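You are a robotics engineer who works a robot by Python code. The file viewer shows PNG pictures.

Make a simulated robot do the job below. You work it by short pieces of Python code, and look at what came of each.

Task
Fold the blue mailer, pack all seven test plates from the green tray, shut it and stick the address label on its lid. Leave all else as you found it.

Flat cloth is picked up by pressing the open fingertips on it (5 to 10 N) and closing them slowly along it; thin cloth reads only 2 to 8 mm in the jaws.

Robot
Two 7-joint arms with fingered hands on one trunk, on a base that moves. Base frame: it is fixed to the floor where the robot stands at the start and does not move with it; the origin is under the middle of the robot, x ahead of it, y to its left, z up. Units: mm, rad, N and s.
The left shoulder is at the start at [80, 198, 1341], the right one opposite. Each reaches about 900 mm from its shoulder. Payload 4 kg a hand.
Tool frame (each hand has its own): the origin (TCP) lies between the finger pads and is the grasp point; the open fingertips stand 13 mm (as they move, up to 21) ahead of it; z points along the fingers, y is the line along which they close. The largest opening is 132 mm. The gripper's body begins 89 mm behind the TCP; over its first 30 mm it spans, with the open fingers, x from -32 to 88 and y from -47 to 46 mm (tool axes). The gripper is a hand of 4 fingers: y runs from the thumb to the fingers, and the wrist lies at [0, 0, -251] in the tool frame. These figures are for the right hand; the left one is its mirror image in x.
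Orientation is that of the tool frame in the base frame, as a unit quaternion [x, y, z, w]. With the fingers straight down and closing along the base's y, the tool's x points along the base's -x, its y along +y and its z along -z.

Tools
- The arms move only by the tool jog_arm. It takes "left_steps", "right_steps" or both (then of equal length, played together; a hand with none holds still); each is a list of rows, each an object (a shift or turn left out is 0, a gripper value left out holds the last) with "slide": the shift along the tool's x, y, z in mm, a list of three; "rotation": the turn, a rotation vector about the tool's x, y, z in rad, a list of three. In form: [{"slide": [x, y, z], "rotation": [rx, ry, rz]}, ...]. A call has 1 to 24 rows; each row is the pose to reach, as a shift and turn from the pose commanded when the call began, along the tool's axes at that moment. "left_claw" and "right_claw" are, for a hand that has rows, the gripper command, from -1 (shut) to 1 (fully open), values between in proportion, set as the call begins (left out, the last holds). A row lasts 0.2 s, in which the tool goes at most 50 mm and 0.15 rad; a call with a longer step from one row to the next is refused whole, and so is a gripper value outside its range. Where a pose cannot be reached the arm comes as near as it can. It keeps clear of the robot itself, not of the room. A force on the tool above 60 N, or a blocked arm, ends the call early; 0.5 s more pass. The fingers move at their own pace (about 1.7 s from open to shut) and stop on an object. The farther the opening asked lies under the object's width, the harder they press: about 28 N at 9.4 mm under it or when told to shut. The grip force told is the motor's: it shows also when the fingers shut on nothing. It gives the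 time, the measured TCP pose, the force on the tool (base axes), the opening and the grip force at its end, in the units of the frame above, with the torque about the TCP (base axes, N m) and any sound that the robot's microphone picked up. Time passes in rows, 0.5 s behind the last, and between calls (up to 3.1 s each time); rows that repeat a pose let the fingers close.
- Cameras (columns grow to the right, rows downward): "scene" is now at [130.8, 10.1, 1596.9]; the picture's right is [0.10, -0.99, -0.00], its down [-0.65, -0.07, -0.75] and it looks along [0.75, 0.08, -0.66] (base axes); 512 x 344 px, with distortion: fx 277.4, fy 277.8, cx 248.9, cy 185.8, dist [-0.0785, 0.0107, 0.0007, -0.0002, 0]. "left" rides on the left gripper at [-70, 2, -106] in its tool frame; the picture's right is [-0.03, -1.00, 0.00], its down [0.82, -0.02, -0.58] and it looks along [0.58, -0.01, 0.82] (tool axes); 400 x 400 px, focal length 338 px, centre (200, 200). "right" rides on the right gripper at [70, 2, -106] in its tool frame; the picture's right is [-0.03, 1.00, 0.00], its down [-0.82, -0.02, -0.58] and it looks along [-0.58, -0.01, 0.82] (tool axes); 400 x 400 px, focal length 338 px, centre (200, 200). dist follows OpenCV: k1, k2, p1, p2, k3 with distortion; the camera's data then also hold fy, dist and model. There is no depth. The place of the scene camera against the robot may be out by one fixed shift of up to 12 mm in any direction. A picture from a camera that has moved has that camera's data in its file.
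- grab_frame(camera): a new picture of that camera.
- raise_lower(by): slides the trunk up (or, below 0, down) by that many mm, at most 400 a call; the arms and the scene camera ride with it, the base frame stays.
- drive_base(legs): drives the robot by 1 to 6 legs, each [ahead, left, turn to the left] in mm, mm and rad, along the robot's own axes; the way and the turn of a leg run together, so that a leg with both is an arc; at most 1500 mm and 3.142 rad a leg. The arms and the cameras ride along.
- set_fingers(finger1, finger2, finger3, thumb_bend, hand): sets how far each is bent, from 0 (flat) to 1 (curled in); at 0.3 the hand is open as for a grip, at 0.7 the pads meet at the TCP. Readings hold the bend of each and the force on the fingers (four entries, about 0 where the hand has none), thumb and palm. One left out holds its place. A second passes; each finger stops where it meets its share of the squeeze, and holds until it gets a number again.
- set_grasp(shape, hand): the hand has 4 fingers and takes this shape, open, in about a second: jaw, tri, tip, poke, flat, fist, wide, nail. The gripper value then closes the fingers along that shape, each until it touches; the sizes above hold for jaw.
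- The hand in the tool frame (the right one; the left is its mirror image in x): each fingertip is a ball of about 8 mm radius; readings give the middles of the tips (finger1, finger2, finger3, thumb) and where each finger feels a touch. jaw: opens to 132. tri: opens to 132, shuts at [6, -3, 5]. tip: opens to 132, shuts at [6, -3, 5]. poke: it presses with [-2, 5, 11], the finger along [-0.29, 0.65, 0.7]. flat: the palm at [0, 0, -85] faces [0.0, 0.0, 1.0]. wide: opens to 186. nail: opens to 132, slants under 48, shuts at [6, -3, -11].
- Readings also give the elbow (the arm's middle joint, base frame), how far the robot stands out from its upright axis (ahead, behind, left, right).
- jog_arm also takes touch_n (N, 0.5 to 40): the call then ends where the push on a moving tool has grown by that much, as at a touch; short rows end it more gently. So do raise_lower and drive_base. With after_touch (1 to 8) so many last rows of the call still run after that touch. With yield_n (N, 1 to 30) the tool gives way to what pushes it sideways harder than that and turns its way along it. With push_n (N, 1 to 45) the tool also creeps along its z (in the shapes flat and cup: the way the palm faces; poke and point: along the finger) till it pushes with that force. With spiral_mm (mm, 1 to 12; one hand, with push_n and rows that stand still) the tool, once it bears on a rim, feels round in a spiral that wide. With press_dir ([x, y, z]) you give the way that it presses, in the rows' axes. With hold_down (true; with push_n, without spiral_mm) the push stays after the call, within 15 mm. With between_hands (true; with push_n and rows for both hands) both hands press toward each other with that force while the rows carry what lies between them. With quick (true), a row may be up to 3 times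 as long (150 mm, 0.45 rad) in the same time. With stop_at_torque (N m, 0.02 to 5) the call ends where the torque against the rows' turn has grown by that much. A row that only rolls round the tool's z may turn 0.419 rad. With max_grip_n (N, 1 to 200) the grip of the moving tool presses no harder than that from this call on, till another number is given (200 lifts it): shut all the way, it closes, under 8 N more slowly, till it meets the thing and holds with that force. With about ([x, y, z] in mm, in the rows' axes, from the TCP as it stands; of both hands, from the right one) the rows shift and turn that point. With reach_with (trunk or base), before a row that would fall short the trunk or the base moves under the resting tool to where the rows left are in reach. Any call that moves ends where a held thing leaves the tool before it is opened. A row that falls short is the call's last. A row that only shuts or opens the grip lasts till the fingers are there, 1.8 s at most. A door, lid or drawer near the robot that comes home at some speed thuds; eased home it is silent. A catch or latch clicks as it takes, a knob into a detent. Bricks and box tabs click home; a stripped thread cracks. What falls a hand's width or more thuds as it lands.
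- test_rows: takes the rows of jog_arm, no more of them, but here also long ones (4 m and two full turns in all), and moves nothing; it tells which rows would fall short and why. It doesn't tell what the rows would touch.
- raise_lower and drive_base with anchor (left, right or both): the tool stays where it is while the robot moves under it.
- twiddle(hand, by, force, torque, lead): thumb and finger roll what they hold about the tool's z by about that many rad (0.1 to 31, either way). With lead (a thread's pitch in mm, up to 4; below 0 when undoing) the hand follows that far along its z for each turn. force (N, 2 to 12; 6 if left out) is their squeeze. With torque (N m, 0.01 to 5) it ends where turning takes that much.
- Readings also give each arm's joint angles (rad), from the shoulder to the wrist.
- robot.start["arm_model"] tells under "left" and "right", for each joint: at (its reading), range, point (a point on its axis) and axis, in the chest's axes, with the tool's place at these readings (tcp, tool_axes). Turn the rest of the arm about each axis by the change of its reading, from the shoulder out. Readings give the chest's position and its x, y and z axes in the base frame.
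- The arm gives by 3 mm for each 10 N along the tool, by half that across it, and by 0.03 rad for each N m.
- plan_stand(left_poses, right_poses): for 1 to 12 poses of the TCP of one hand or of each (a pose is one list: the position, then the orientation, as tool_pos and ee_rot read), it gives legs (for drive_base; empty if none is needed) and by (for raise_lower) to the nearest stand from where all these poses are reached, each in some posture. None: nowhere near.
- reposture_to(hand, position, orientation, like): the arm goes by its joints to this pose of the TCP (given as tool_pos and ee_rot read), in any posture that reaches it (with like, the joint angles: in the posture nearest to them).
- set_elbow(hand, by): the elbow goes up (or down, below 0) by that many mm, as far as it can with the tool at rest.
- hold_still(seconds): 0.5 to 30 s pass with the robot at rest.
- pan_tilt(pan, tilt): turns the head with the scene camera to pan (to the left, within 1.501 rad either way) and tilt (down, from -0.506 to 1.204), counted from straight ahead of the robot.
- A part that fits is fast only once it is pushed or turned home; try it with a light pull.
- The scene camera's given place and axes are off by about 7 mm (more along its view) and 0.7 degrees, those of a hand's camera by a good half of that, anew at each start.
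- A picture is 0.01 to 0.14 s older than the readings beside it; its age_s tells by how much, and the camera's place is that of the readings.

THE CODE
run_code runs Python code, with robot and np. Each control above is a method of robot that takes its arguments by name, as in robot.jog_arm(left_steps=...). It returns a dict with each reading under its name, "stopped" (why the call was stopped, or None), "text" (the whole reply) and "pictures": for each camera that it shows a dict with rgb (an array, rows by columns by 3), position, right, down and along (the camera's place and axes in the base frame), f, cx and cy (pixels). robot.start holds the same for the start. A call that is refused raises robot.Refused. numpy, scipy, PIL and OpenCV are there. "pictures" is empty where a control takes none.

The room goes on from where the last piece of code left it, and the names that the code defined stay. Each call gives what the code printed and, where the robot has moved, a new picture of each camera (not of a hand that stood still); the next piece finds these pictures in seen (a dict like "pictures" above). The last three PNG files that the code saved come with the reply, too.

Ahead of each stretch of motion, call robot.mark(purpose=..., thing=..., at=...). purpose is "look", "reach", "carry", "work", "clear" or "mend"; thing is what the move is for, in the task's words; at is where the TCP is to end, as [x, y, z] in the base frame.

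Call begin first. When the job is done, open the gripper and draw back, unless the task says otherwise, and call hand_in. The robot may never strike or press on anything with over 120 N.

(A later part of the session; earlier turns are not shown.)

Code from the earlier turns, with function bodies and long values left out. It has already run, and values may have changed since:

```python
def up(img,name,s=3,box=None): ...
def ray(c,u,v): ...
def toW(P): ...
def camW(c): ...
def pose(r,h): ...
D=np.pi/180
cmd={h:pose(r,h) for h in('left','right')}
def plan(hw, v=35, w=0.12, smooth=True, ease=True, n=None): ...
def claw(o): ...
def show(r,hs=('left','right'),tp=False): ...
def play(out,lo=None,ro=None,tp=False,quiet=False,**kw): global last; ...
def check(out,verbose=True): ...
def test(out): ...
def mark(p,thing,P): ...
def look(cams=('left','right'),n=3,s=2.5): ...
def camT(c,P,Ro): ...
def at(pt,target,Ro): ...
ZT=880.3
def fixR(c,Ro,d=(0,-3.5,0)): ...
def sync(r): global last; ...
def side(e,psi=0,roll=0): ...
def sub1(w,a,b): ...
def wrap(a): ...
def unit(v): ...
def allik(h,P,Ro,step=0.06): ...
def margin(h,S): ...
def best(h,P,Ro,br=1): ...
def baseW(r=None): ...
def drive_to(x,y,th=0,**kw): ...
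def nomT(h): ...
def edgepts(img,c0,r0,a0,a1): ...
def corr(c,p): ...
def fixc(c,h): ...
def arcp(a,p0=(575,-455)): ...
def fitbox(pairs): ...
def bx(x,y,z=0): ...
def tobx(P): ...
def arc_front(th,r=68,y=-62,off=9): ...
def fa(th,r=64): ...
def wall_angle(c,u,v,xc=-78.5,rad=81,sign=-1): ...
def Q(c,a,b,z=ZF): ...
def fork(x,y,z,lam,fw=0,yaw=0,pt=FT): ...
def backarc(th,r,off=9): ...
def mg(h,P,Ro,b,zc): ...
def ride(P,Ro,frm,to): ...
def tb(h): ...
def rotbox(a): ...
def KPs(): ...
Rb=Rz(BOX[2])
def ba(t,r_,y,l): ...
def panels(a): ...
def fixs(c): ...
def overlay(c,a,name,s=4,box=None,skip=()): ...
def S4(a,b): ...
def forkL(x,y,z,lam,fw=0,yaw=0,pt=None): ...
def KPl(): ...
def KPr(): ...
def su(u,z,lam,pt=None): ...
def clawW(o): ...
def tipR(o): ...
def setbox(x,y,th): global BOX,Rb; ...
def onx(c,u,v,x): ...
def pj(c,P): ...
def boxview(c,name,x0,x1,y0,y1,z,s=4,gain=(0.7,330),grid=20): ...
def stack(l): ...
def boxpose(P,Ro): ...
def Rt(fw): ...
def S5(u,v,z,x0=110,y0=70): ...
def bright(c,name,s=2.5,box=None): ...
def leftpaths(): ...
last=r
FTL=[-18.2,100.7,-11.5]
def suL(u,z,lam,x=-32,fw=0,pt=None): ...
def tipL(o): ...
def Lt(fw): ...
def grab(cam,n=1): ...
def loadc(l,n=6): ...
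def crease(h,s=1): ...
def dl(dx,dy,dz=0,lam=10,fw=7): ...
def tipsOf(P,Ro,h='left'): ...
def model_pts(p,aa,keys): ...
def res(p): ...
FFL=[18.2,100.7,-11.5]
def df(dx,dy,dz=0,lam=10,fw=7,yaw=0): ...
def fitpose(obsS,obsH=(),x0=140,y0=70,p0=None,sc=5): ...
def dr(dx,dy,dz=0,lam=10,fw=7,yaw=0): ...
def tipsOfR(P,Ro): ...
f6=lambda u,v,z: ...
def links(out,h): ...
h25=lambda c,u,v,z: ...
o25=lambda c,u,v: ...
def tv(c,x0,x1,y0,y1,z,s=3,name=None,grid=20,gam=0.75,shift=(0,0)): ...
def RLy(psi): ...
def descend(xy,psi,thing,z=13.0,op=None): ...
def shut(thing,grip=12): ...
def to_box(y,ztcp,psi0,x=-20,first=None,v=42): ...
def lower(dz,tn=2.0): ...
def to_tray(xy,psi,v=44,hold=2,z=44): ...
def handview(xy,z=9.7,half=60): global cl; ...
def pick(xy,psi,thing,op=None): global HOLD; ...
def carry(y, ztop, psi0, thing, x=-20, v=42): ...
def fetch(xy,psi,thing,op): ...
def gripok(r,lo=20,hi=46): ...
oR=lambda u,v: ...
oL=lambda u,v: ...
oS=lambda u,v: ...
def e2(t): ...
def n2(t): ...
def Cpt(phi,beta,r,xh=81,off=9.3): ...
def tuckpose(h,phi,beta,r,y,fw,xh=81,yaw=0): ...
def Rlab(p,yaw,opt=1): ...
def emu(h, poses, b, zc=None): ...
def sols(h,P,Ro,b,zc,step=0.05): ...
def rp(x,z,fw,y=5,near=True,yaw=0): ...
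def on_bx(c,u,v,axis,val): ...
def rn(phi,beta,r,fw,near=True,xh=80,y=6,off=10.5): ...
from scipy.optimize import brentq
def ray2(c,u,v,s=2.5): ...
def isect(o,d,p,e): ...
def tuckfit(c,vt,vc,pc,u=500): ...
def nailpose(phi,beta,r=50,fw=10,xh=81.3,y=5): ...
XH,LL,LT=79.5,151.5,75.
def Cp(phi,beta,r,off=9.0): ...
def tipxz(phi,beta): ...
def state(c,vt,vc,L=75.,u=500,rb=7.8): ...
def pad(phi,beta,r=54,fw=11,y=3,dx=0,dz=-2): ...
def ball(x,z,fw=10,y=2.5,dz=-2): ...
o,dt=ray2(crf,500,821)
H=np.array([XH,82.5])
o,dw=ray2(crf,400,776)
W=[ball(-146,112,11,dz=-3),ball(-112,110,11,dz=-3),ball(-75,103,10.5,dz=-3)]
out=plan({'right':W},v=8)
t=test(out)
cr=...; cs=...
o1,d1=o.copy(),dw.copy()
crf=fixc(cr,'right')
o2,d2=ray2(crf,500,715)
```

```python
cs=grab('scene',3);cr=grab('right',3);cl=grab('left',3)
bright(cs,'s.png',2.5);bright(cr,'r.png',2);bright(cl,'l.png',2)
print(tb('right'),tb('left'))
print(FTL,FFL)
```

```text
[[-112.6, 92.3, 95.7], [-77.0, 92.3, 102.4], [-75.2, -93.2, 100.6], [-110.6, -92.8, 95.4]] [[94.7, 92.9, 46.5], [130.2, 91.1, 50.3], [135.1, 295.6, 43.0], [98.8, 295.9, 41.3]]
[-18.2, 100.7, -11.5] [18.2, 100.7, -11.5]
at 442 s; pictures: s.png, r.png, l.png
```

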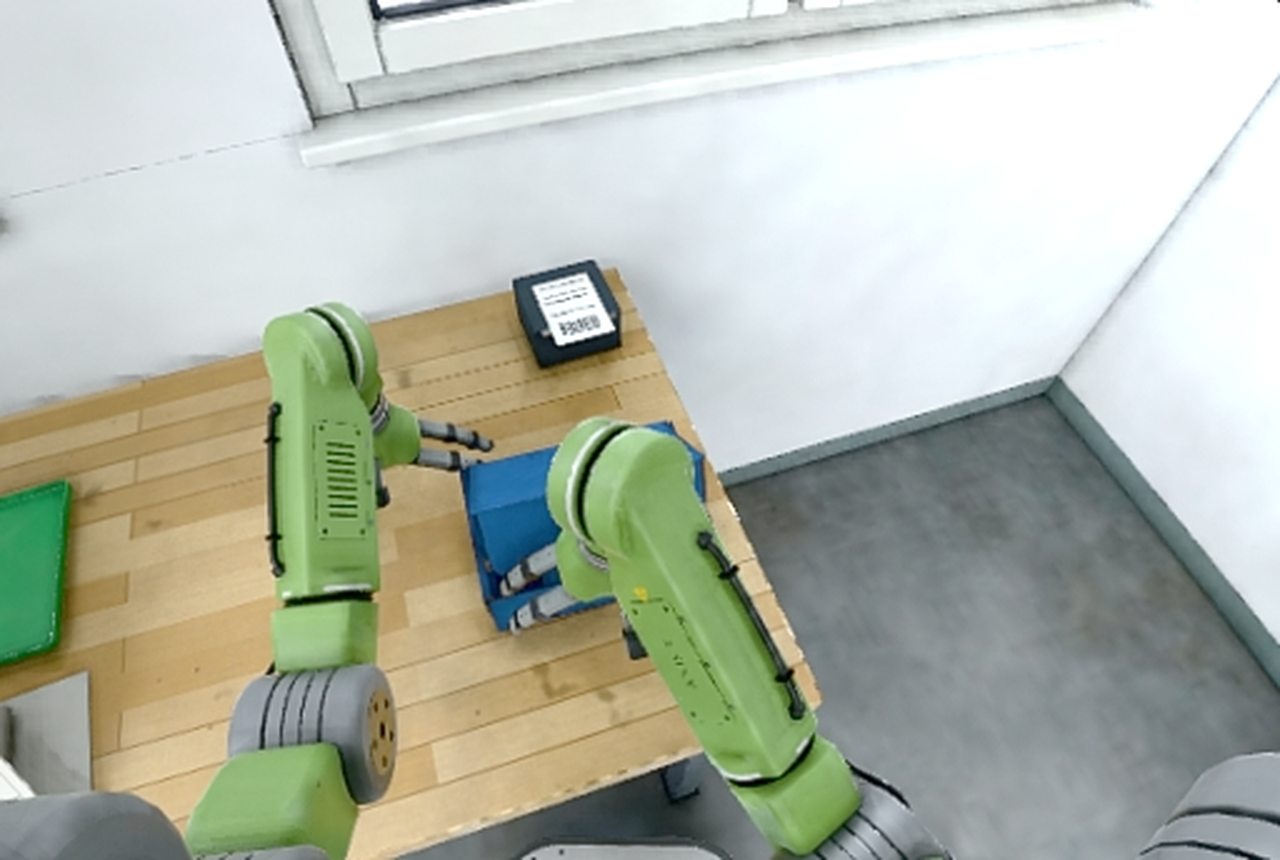

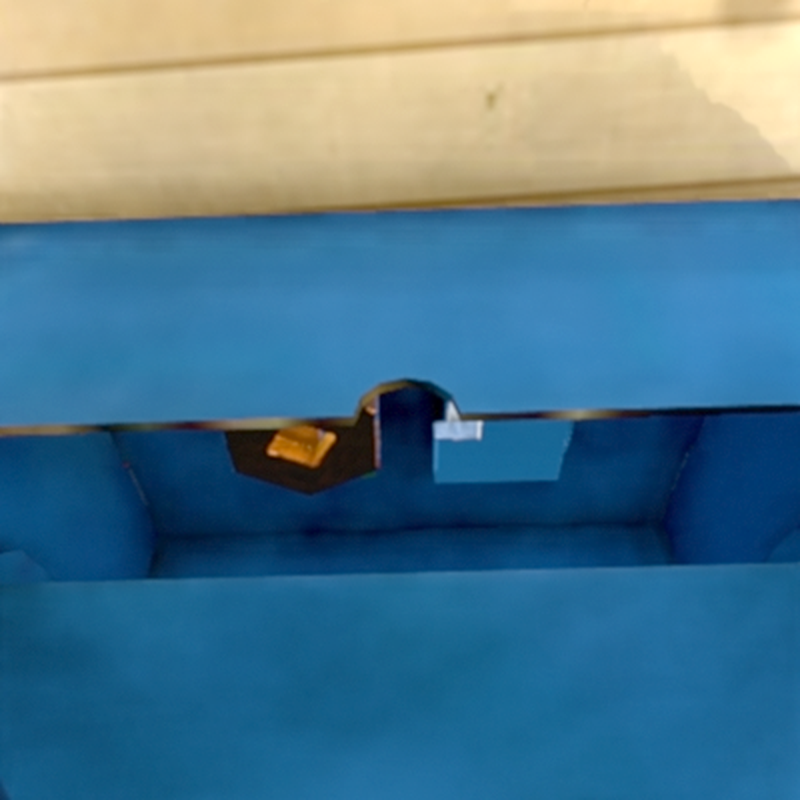

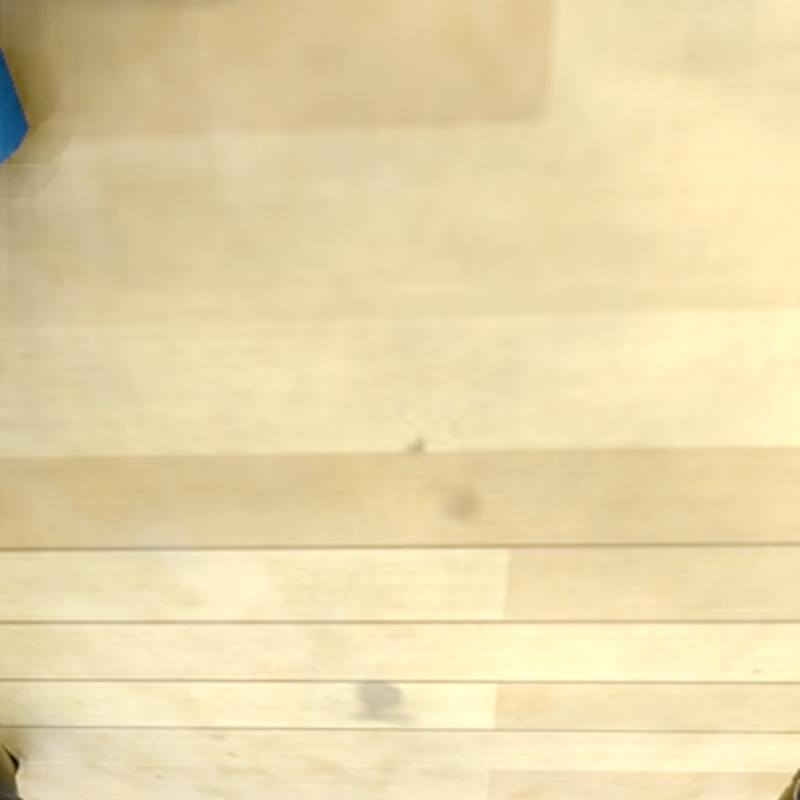

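```python
def lidpt(phi,h=100,off=11.0): return np.array([XH+1,82.5])+h*e2(phi)+off*n2(phi)
def onlid(phi,h=100,off=11.0,y=90,lam=2,fw=6):
    p=lidpt(phi,h,off);return forkL(p[0],y,p[1],lam,fw)
print([lidpt(p).round(1).tolist() for p in (41,35,30,22,10,0)])
print('left cmd',tobx(cmd['left'][0]),'right cmd',tobx(cmd['right'][0]))
wl=[forkL(101,96,62,2,6),forkL(99,94,102,2,6),forkL(70,92,130,2,6),forkL(38,90,154,2,6),onlid(41,100,18)]
o1=plan({'left':wl},v=30)
check(o1);test(o1)
o2=plan({'left':wl+[onlid(p) for p in (41,30,20,10,0)]},v=30);check(o2);test(o2)
c=fixc(camW(cr),'right')
for u in (40,200,360):
    print(on_bx(c,u,(582-(u-0)*2*0.024)/2,2,116).round(1))
```

```text
[[12.2, 156.4], [4.9, 148.9], [-0.6, 142.0], [-8.1, 130.2], [-16.1, 110.7], [-19.5, 93.5]]
left cmd [115.8 193.5  33. ] right cmd [-91.4   2.5  89.8]
left 7 rows, worst ik 0.3 q end [0.1, -0.44, 1.36, 1.24, 1.88, 2.84, 0.47]
every row is in reach
left fingertips at the last pose, as now bent (base frame): [[715.0, 107.0, 1043.0], [721.0, 72.0, 1047.0], [922.0, 109.0, 1040.0], [914.0, 144.0, 1037.0]]
left 9 rows, worst ik 0.3 q end [0.09, -0.46, 0.98, 1.59, 2.04, 2.67, 0.65]
every row is in reach
left fingertips at the last pose, as now bent (base frame): [[708.0, 143.0, 975.0], [714.0, 107.0, 979.0], [915.0, 144.0, 972.0], [908.0, 180.0, 969.0]]
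[-68.9 -58.9 116. ]
[-69.   -2.4 116. ]
[-69.1  54.2 116. ]
at 442 s; pictures: scene
```

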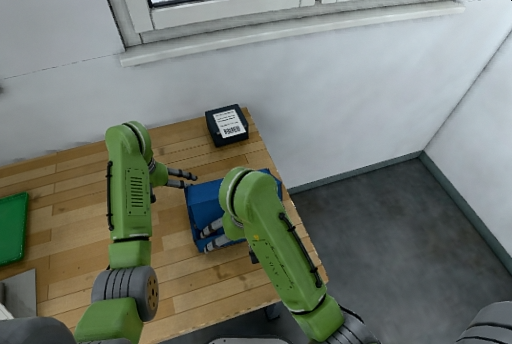

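```python
mark('reach','blue mailer lid',wl[-1][0])
r=play(o1)
print(tb('left'),tb('right'));show(r,['right'])
cr=grab('right',2);bright(cr,'r.png',2);cs=grab('scene',2);bright(cs,'s.png',5,(150,130,310,280))
```

```text
left P [ 586.8  -11.  1028. ] dP [ 1.9  0.1 -1. ] dR0.010 F [-0.3  0.2 -0.1] open 186.1 grip 0.1 ff [0.0, 0.0, 0.0, 0.0, 0.0, 0.1] q [0.11, -0.43, 1.34, 1.25, 1.85, 2.88, 0.43]
  > right_touch: [-, [-24.5, 87.7, -21.8], -, -]
  > left joints allow a turn about the tool's z of: [3.665, -2.443]
  > stops so far: 3, the hardest at 63 N
[[18.1, 88.9, 160.9], [53.1, 88.0, 166.2], [56.5, 292.4, 158.7], [20.2, 292.4, 156.9]] [[-112.2, 92.2, 95.5], [-77.3, 93.8, 102.9], [-75.1, -93.4, 100.6], [-110.5, -92.9, 95.3]]
right P [ 448.2 -196.2  971.3] dP [-1.  -2.9  1.2] dR0.015 F [-3.  -0.5  0.6] open 171.1 grip 0.1 ff [0.0, 2.1, 0.2, 0.0, 0.0, 0.1] q [-0.64, -0.28, 0.78, 1.7, 1.9, 2.74, 0.72]
  > right_touch: [-, [-24.5, 87.7, -21.8], -, -]
  > left joints allow a turn about the tool's z of: [3.665, -2.443]
  > stops so far: 3, the hardest at 63 N
at 444 s; pictures: scene, left, r.png, s.png
```

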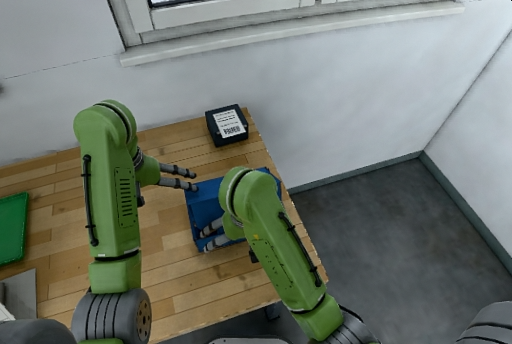

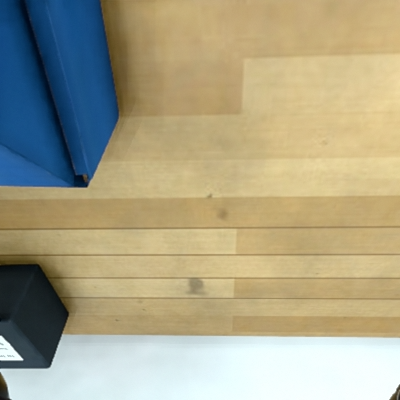

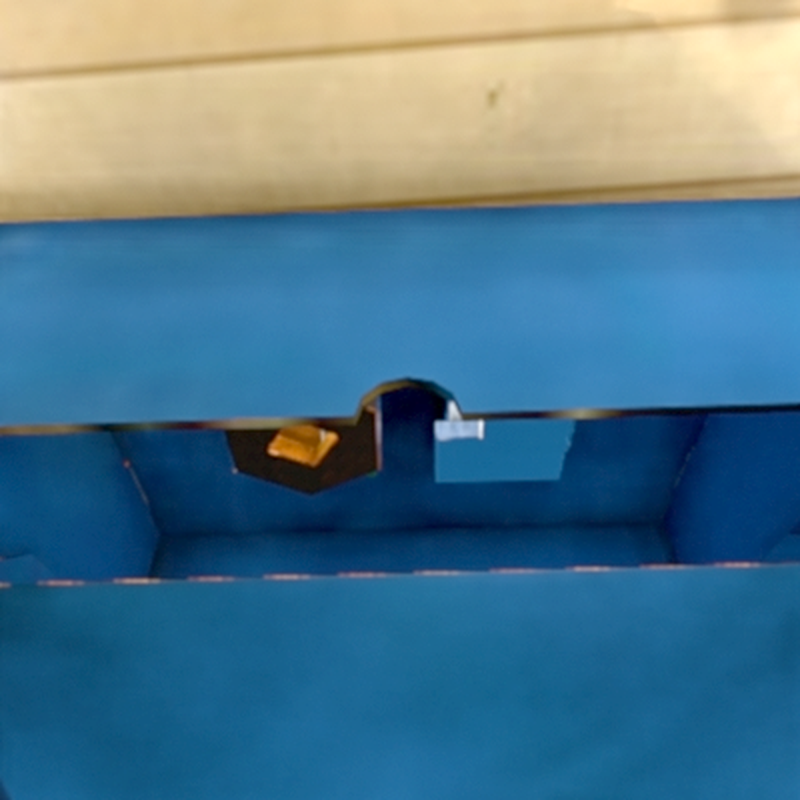

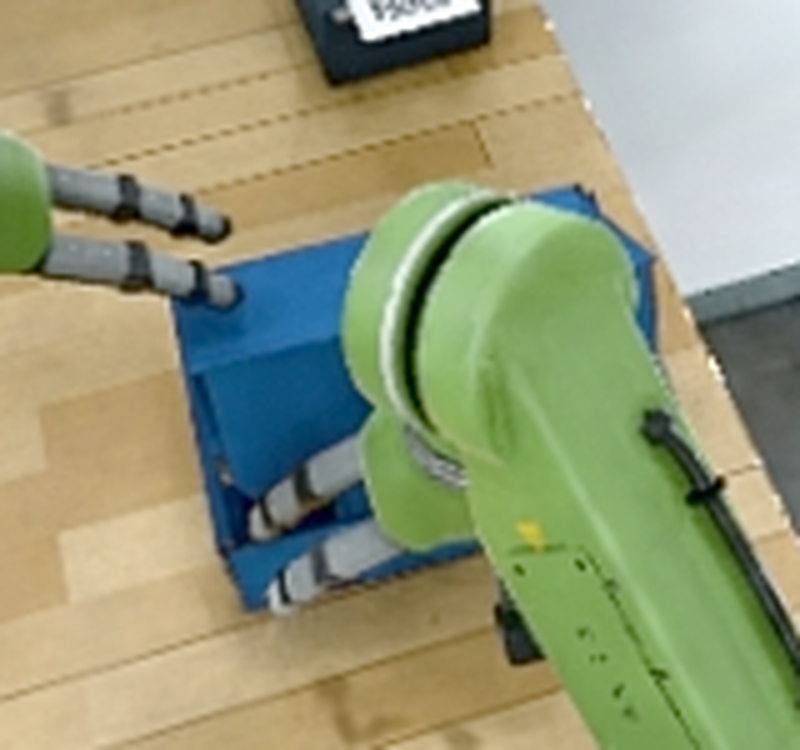

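```python
wl=[onlid(41,100,11),onlid(37,100,10),onlid(33,100,10)]
wr=[ball(-74,103,10.5,dz=-3),ball(-72,102.5,10.5,dz=-3),ball(-70.5,102,10.5,dz=-3)]
mark('work','blue mailer lid',wl[-1][0])
r=play(plan({'left':wl,'right':wr},v=6))
print(tb('left'),tb('right'))
cr=grab('right',2);bright(cr,'r.png',2);cs=grab('scene',2);bright(cs,'s.png',5,(150,130,310,280))
```

```text
left P [ 571.5  -10.9 1012.2] dP [ 1.3 -0.5 -0.4] dR0.009 F [ 1.1  0.8 -0.4] open 186.2 grip 0.0 ff [1.0, 0.1, 0.0, 0.0, 0.0, 0.0] q [0.1, -0.47, 1.27, 1.36, 1.88, 2.86, 0.46]
right P [ 451.8 -195.5  970.8] dP [-2.  -2.   1.7] dR0.013 F [-1.6  0.5  0.2] open 171.0 grip 0.1 ff [0.0, 1.6, 0.3, 0.0, 0.0, 0.0] q [-0.64, -0.26, 0.77, 1.69, 1.9, 2.73, 0.72]
  > left_touch: [[-23.4, 102.5, -7.1], -, -, -]
  > right_touch: [-, [-24.9, 92.8, -4.2], -, -]
  > left joints allow a turn about the tool's z of: [3.665, -2.443]
  > right joints allow a turn about the tool's z of: [2.269, -4.189]
  > stops so far: 3, the hardest at 63 N
[[3.0, 88.3, 147.8], [39.0, 87.7, 151.0], [40.1, 292.1, 142.0], [3.9, 291.7, 140.4]] [[-108.6, 93.1, 94.4], [-72.4, 93.3, 101.3], [-71.6, -92.5, 100.7], [-107.0, -92.0, 95.5]]
at 445 s; pictures: scene, right, left, r.png, s.png
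```

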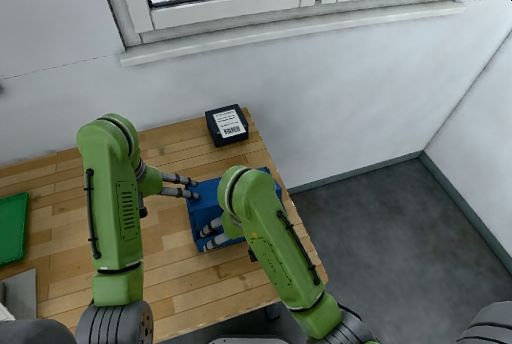

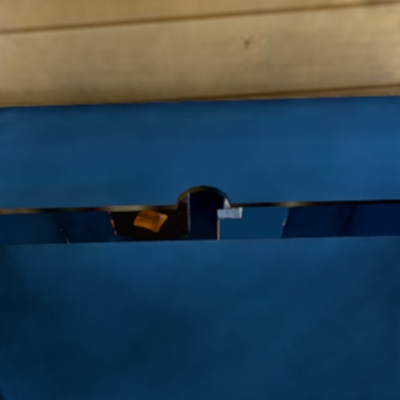

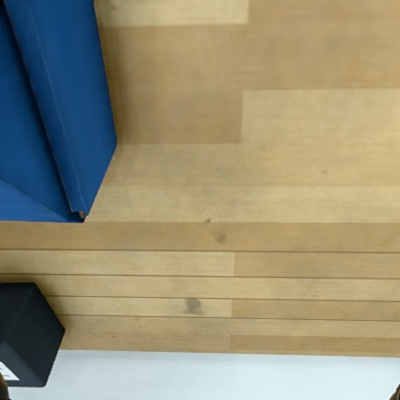

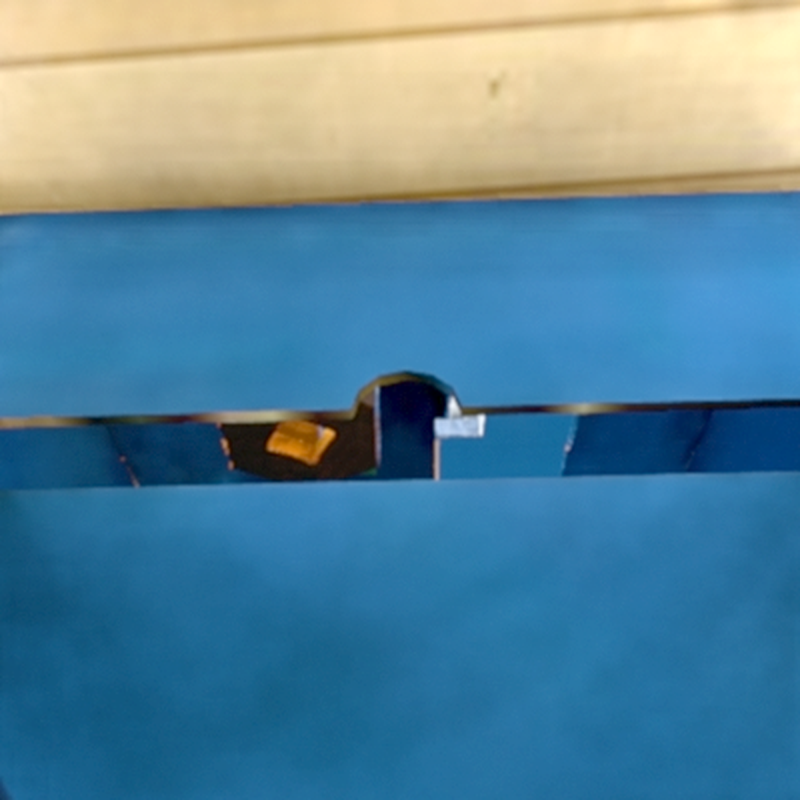

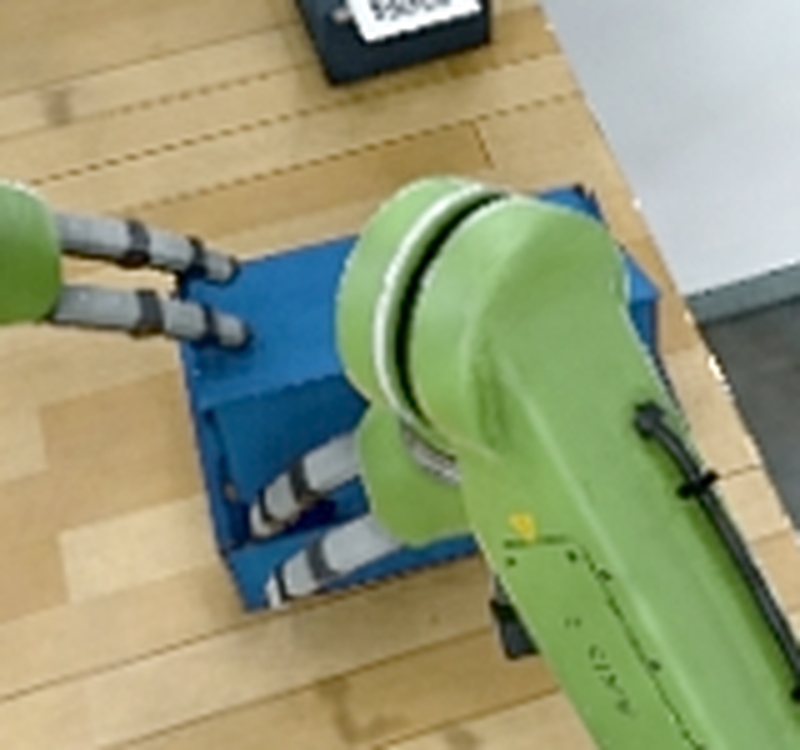

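```python
c=fixc(camW(cr),'right')
print('wall inner top',on_bx(c,300,204.5,2,84).round(1),on_bx(c,100,211,2,84).round(1))
for z in (90,95,100): print('tip',z,on_bx(c,200,240,2,z).round(1))
print(tipxz(34,107),tipxz(33,108),tipxz(26,108))
wl=[onlid(29,100,10),onlid(25,100,10)]
mark('work','blue mailer lid',wl[-1][0])
r=play(plan({'left':wl},v=6),touch_n=8)
print(tb('left'),tb('right'));show(r,['right'])
cr=grab('right',2);bright(cr,'r.png',2);cs=grab('scene',2);bright(cs,'s.png',5,(150,130,310,280))
```

```text
wall inner top [-74.1  38.1  84. ] [-72.6 -42.1  84. ]
tip 90 [-60.3  -2.1  90. ]
tip 95 [-66.5  -2.   95. ]
tip 100 [-72.7  -2.  100. ]
[-68.   95.5] [-67.   92.6] [-67.1  74.6]
left P [ 562.8   -9.8 1001.2] dP [0.6 0.3 0.1] dR0.007 F [0.4 1.  0.3] open 185.9 grip 0.1 ff [0.9, 0.1, 0.0, 0.0, 0.0, 0.0] q [0.1, -0.48, 1.21, 1.43, 1.9, 2.83, 0.49]
  > left_touch: [[-21.7, 103.6, -8.0], -, -, -]
  > right_touch: [-, [-24.8, 93.0, -4.0], -, -]
  > left joints allow a turn about the tool's z of: [3.84, -2.443]
  > stops so far: 3, the hardest at 63 N
[[-5.9, 87.2, 137.6], [29.7, 88.2, 139.4], [31.9, 292.7, 131.7], [-4.3, 292.5, 130.0]] [[-108.5, 92.9, 97.2], [-72.3, 93.1, 104.0], [-71.7, -91.6, 102.6], [-106.8, -92.2, 97.5]]
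right P [ 452.  -195.6  973.2] dP [-1.8 -2.2  4.1] dR0.015 F [-1.8  0.3 -0.7] open 170.4 grip 0.1 ff [0.0, 1.5, 0.2, 0.0, 0.1, 0.0] q [-0.64, -0.26, 0.77, 1.69, 1.9, 2.74, 0.72]
  > left_touch: [[-21.7, 103.6, -8.0], -, -, -]
  > right_touch: [-, [-24.8, 93.0, -4.0], -, -]
  > left joints allow a turn about the tool's z of: [3.84, -2.443]
  > stops so far: 3, the hardest at 63 N
at 446 s; pictures: scene, left, r.png, s.png
```

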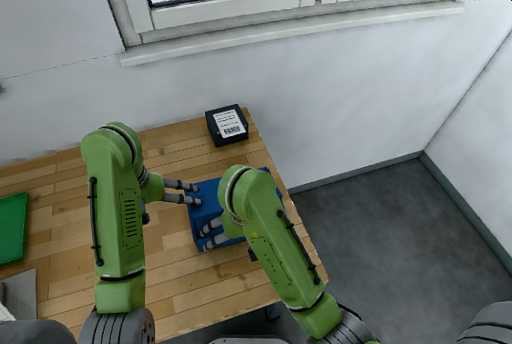

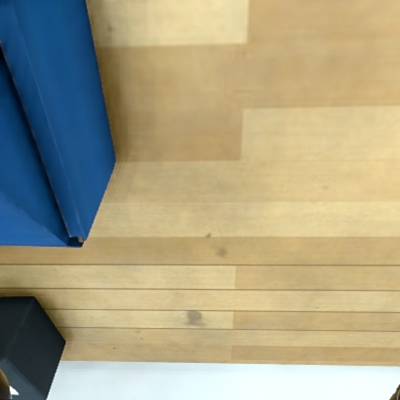

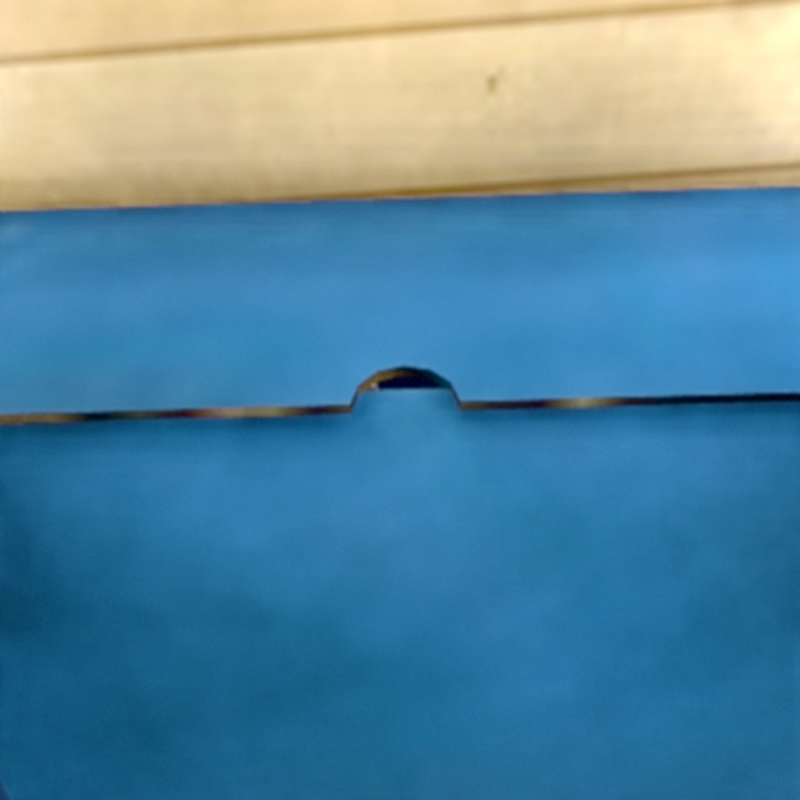

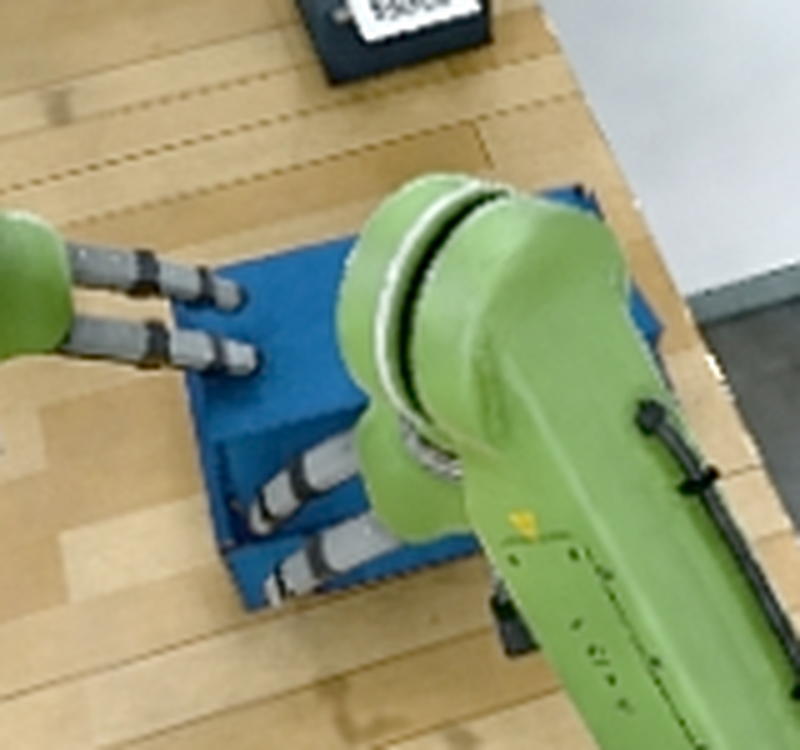

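```python
wl=[onlid(20,100,10),onlid(15,100,10),onlid(8,100,10)]
wr=[ball(-80,104,10.5,dz=-3),ball(-96,110,10.5,dz=-3),ball(-112,120,11,dz=-3)]
o=plan({'left':wl,'right':wr},v=8);check(o)
mark('work','blue mailer lid',wl[-1][0])
r=play(o)
print(tb('left'),tb('right'))
cr=grab('right',2);bright(cr,'r.png',2);cs=grab('scene',2);bright(cs,'s.png',5,(150,130,310,280))
```

```text
left 7 rows, worst ik 0.1 q end [0.09, -0.46, 1.03, 1.56, 1.97, 2.75, 0.57]
right 7 rows, worst ik 0.2 q end [-0.7, -0.44, 0.91, 1.76, 1.8, 2.82, 0.69]
left P [551.9  -9.2 973.3] dP [ 0.9  0.5 -0.3] dR0.009 F [ 0.9 -1.   0.7] open 186.2 grip 0.1 ff [1.2, 0.0, 0.0, 0.1, 0.0, 0.0] q [0.09, -0.46, 1.03, 1.56, 1.97, 2.75, 0.56]
right P [ 412.1 -195.3  990.1] dP [-0.3 -3.6  3.1] dR0.018 F [-0.5  0.4 -0.1] open 171.0 grip 0.1 ff [0.1, 0.1, 0.0, 0.0, 0.0, 0.1] q [-0.68, -0.46, 0.96, 1.73, 1.79, 2.85, 0.66]
  > left_touch: [[-20.3, 102.4, -5.6], -, -, -]
  > left joints allow a turn about the tool's z of: [3.84, -2.443]
  > right joints allow a turn about the tool's z of: [2.269, -4.189]
  > stops so far: 3, the hardest at 63 N
[[-17.4, 89.1, 107.8], [18.6, 88.4, 111.8], [21.1, 292.9, 103.5], [-15.1, 292.8, 101.9]] [[-147.7, 91.7, 114.1], [-111.5, 91.6, 121.0], [-112.1, -93.8, 118.9], [-147.4, -93.4, 114.3]]
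at 448 s; pictures: scene, right, left, r.png, s.png
```

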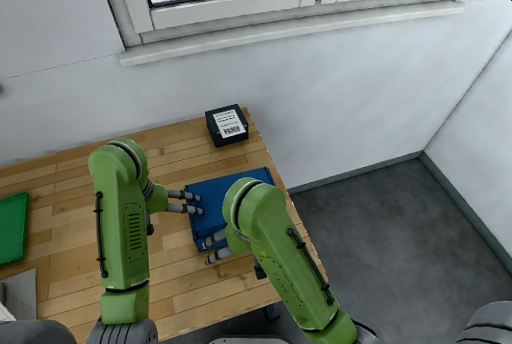

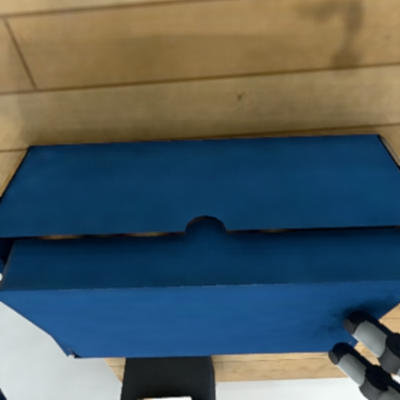

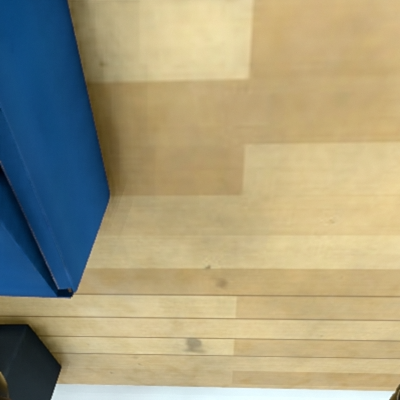

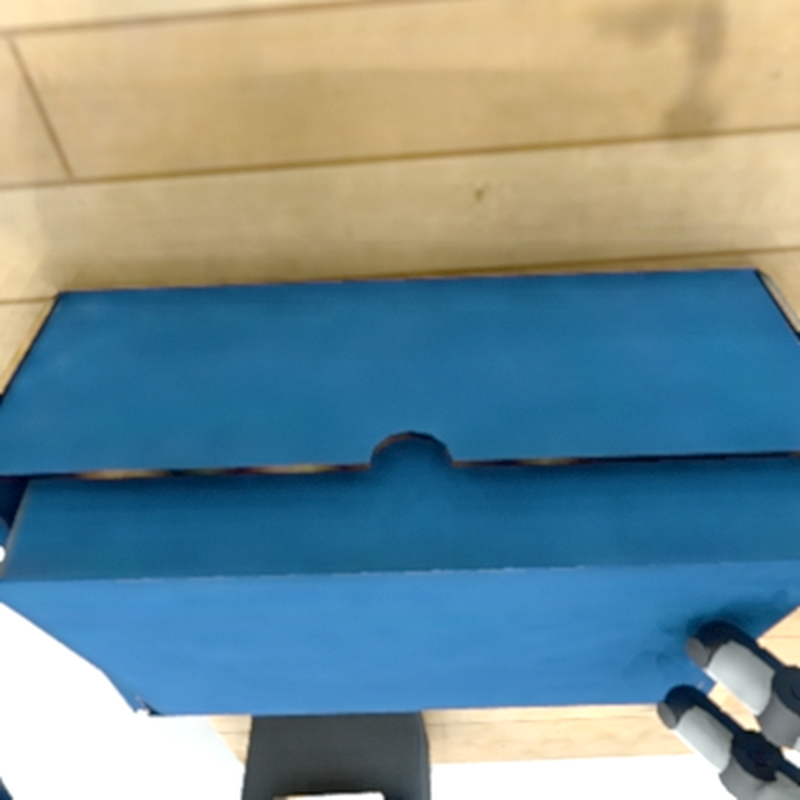

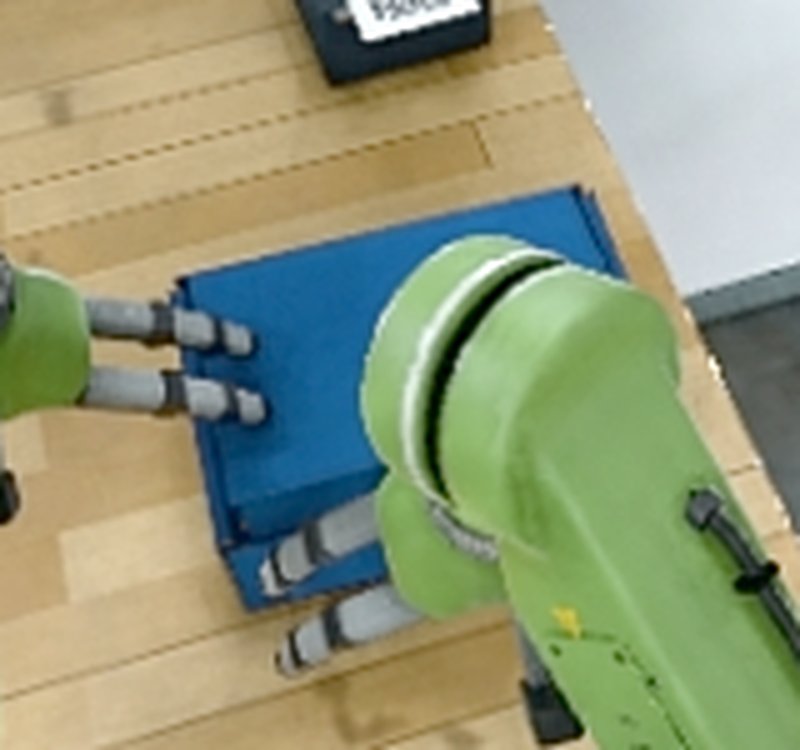

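```python
wl=[onlid(3,100,10),onlid(0,100,10),onlid(-3.5,100,10)]
mark('work','blue mailer lid',wl[1][0])
r=play(plan({'left':wl},v=4,ease=False),touch_n=8)
print(tb('left'));print(r['text'][-600:])
cr=grab('right',2);bright(cr,'r.png',2);cs=grab('scene',2);bright(cs,'s.png',5,(150,130,310,280))
```

```text
left P [549.1 -10.4 953.6] dP [ 0.9 -0.8 -0.1] dR0.009 F [-0.2 -0.4  1.6] open 185.4 grip 0.1 ff [1.4, 0.0, 0.1, 0.0, 0.0, 0.0] q [0.09, -0.42, 0.92, 1.62, 2.04, 2.67, 0.63]
  > left_touch: [[-19.2, 101.2, -5.4], -, -, -]
  > left joints allow a turn about the tool's z of: [4.014, -2.443]
  > stops so far: 3, the hardest at 63 N
[[-19.9, 88.8, 87.3], [15.7, 87.1, 92.0], [18.6, 291.5, 83.9], [-17.7, 291.5, 82.3]]
]
right_fingertips: [[18.1, 92.9, -6.9], [-18.7, 92.8, -7.4], [-17.7, -92.6, -6.8], [17.8, -92.2, -8.4]]
right_joint angles: [-0.682, -0.464, 0.956, 1.728, 1.787, 2.848, 0.654]
right_elbow: [438.0, 495.2, 1082.2]
left joints allow a turn about the tool's z of: [4.014, -2.443]
trunk travel left (down, up): [-772.0, 68.0]
robot x, y, heading: [622.9, 586.0, -1.654]
stands out: [483.0, 275.0, 340.0, 326.0]
chest position: [623.4, 585.7, 1361.9]
chest axes: [[-0.083, -0.9966, -0.0011], [0.9966, -0.083, -0.0001], [0.0, -0.0011, 1.0]]
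head pan, tilt: [0.0, 0.979]
stops so far: 3, the hardest at 63 N
at 450 s; pictures: scene, left, r.png, s.png
```

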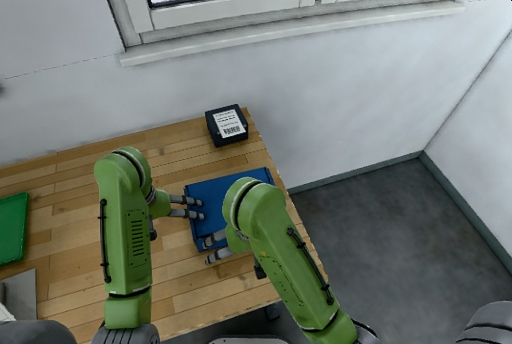

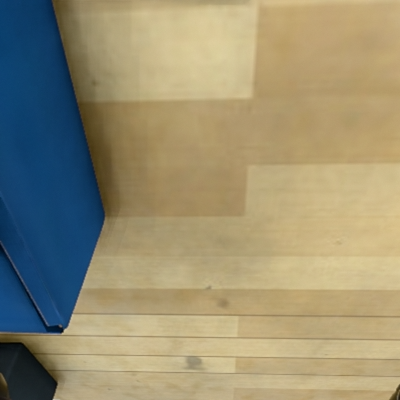

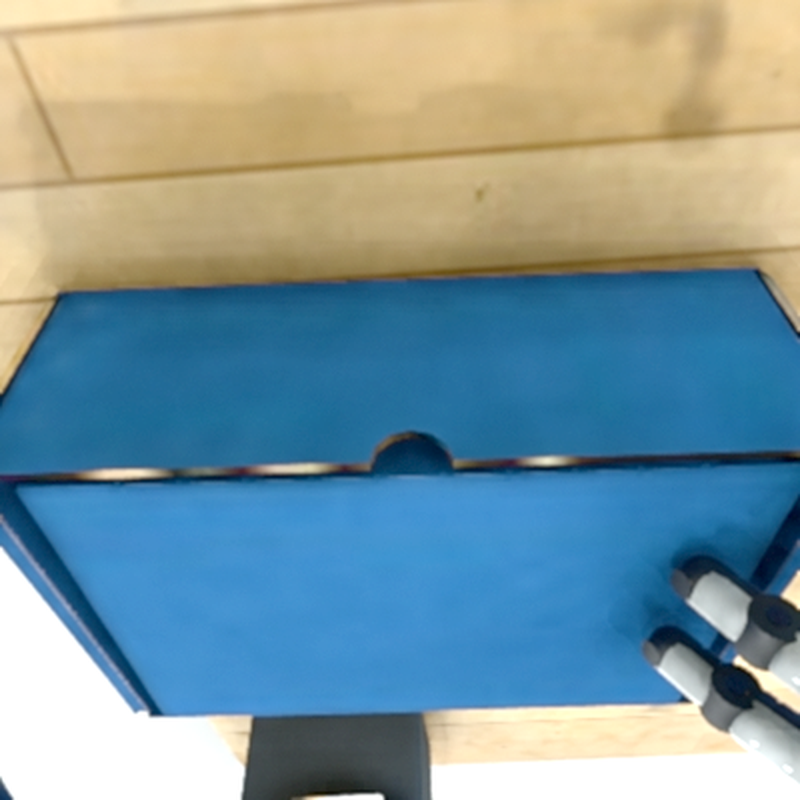

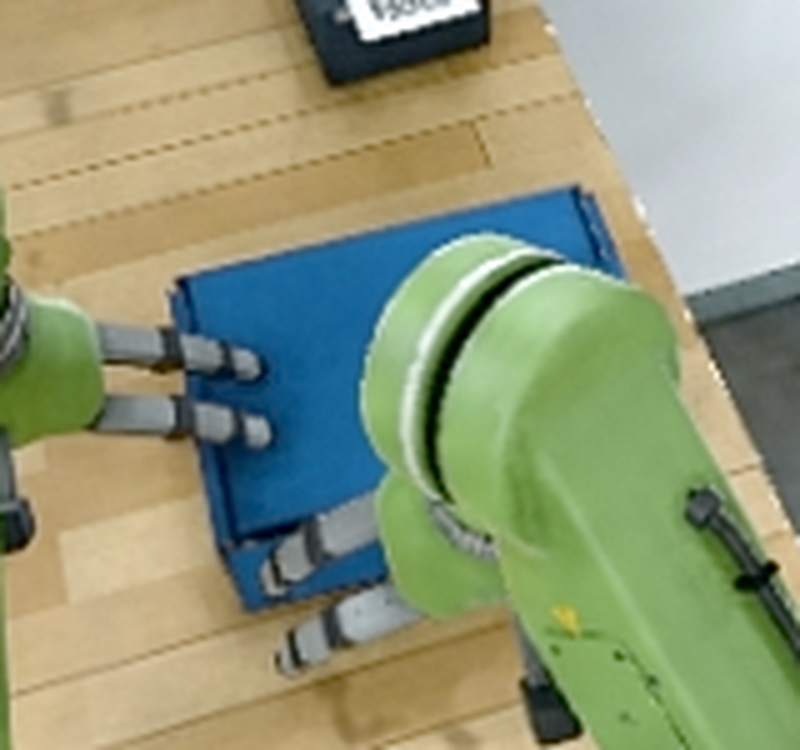

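```python
P,Ro=cmd['left']
r=play(plan({'left':[(P-[0,0,5],Ro)]},v=1.5,ease=False),touch_n=5)
print(tb('left'));print([l for l in r['text'].split('\n') if 'sound' in l or 'click' in l])
cr=grab('right',2);bright(cr,'r.png',2)
```

```text
STOPPED: stopped in row 4 (left hand): the force on the tool changed by as much as was asked; the commanded pose now lies on the row's line, as far along as the tool got
left P [549.4  -9.3 952. ] dP [0. 0. 0.] dR0.000 F [-0.   1.6  1.7] open 186.1 grip 0.1 ff [1.9, 0.0, 0.0, 0.1, 0.0, 0.1] q [0.09, -0.42, 0.9, 1.63, 2.05, 2.66, 0.64]
  > left_touch: [[-18.5, 103.5, -6.6], -, -, -]
  > left joints allow a turn about the tool's z of: [4.014, -2.443]
  > stops so far: 3, the hardest at 63 N
  > stopped in row 4 (left hand): the force on the tool changed by as much as was asked; the commanded pose now lies on the row's line, as far along as the tool got
[[-19.5, 87.9, 87.8], [16.2, 88.3, 91.1], [18.5, 292.7, 81.6], [-17.7, 292.6, 80.0]]
[]
at 451 s; pictures: scene, r.png
```

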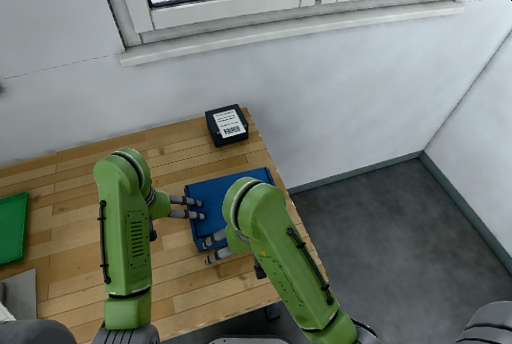

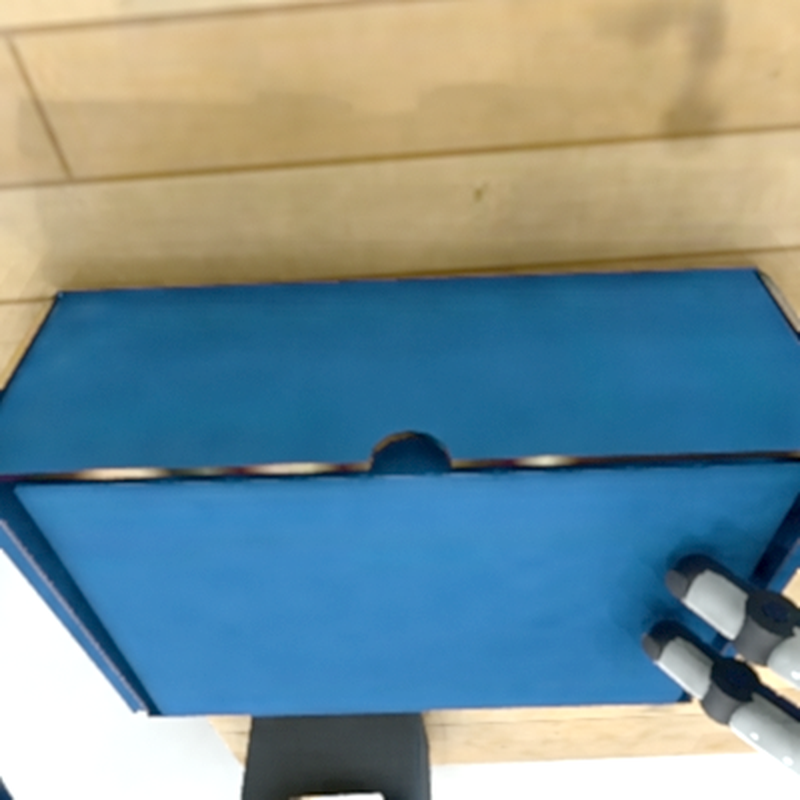

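```python
b0=baseW();b0=(b0[0],b0[1],b0[2]/D);zc=toW(last['chest position'])[2];print(b0,zc)
PL=np.array([789,-269,ZT+76])
for opt in(1,-1):
    print('opt',opt,'camera side (W)',(Rlab(30,3,opt)@np.array([-1,0,0])).round(2))
    for p in(15,25,35,45):
        print(' pick p',p,[ (yaw,round(mg('left',PL,Rlab(p,yaw,opt),b0,zc),2)) for yaw in(-20,-10,3)])
for opt in(1,-1):
  for back in(0,100,150,200,250):
    b=(b0[0]-back*np.cos(b0[2]*D),b0[1]-back*np.sin(b0[2]*D),b0[2])
    print('opt',opt,'back',back,[(p,round(mg('left',bx(-45,0,118),Rlab(p,-2.4,opt),b,zc),2)) for p in(15,25,35,45,55,65)])
```

```text
(np.float64(73.28712179628566), np.float64(-90.5498634941898), np.float64(-18.105466326134003)) 1361.8
opt 1 camera side (W) [ 0.1 -1.   0. ]
 pick p 15 [(-20, np.float64(0.74)), (-10, np.float64(0.86)), (3, np.float64(0.68))]
 pick p 25 [(-20, np.float64(0.39)), (-10, np.float64(0.58)), (3, np.float64(0.69))]
 pick p 35 [(-20, np.float64(0.16)), (-10, np.float64(0.37)), (3, np.float64(0.6))]
 pick p 45 [(-20, -1), (-10, np.float64(0.2)), (3, np.float64(0.44))]
opt -1 camera side (W) [-0.1  1.   0. ]
 pick p 15 [(-20, np.float64(0.76)), (-10, np.float64(0.86)), (3, np.float64(0.68))]
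 pick p 25 [(-20, np.float64(0.45)), (-10, np.float64(0.74)), (3, np.float64(0.69))]
 pick p 35 [(-20, np.float64(0.29)), (-10, np.float64(0.56)), (3, np.float64(0.75))]
 pick p 45 [(-20, np.float64(0.27)), (-10, np.float64(0.45)), (3, np.float64(0.67))]
opt 1 back 0 [(15, np.float64(0.67)), (25, np.float64(0.55)), (35, np.float64(0.39)), (45, np.float64(0.31)), (55, np.float64(0.17)), (65, np.float64(0.18))]
opt 1 back 100 [(15, np.float64(0.72)), (25, np.float64(0.61)), (35, np.float64(0.42)), (45, np.float64(0.26)), (55, np.float64(0.1)), (65, np.float64(0.16))]
opt 1 back 150 [(15, np.float64(0.81)), (25, np.float64(0.6)), (35, np.float64(0.39)), (45, np.float64(0.26)), (55, np.float64(0.13)), (65, np.float64(0.07))]
opt 1 back 200 [(15, np.float64(0.81)), (25, np.float64(0.58)), (35, np.float64(0.44)), (45, np.float64(0.3)), (55, np.float64(0.17)), (65, np.float64(0.06))]
opt 1 back 250 [(15, np.float64(0.82)), (25, np.float64(0.65)), (35, np.float64(0.49)), (45, np.float64(0.34)), (55, np.float64(0.2)), (65, np.float64(0.06))]
opt -1 back 0 [(15, np.float64(0.67)), (25, np.float64(0.63)), (35, np.float64(0.67)), (45, np.float64(0.65)), (55, np.float64(0.64)), (65, np.float64(0.5))]
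opt -1 back 100 [(15, np.float64(0.83)), (25, np.float64(0.81)), (35, np.float64(0.91)), (45, np.float64(0.91)), (55, np.float64(0.76)), (65, np.float64(0.64))]
opt -1 back 150 [(15, np.float64(0.9)), (25, np.float64(0.91)), (35, np.float64(0.88)), (45, np.float64(0.85)), (55, np.float64(0.78)), (65, np.float64(0.72))]
opt -1 back 200 [(15, np.float64(0.98)), (25, np.float64(0.96)), (35, np.float64(0.84)), (45, np.float64(0.76)), (55, np.float64(0.74)), (65, np.float64(0.73))]
opt -1 back 250 [(15, np.float64(0.9)), (25, np.float64(0.94)), (35, np.float64(0.78)), (45, np.float64(0.69)), (55, np.float64(0.66)), (65, np.float64(0.58))]
at 451 s; pictures: none, as the robot has not moved
```

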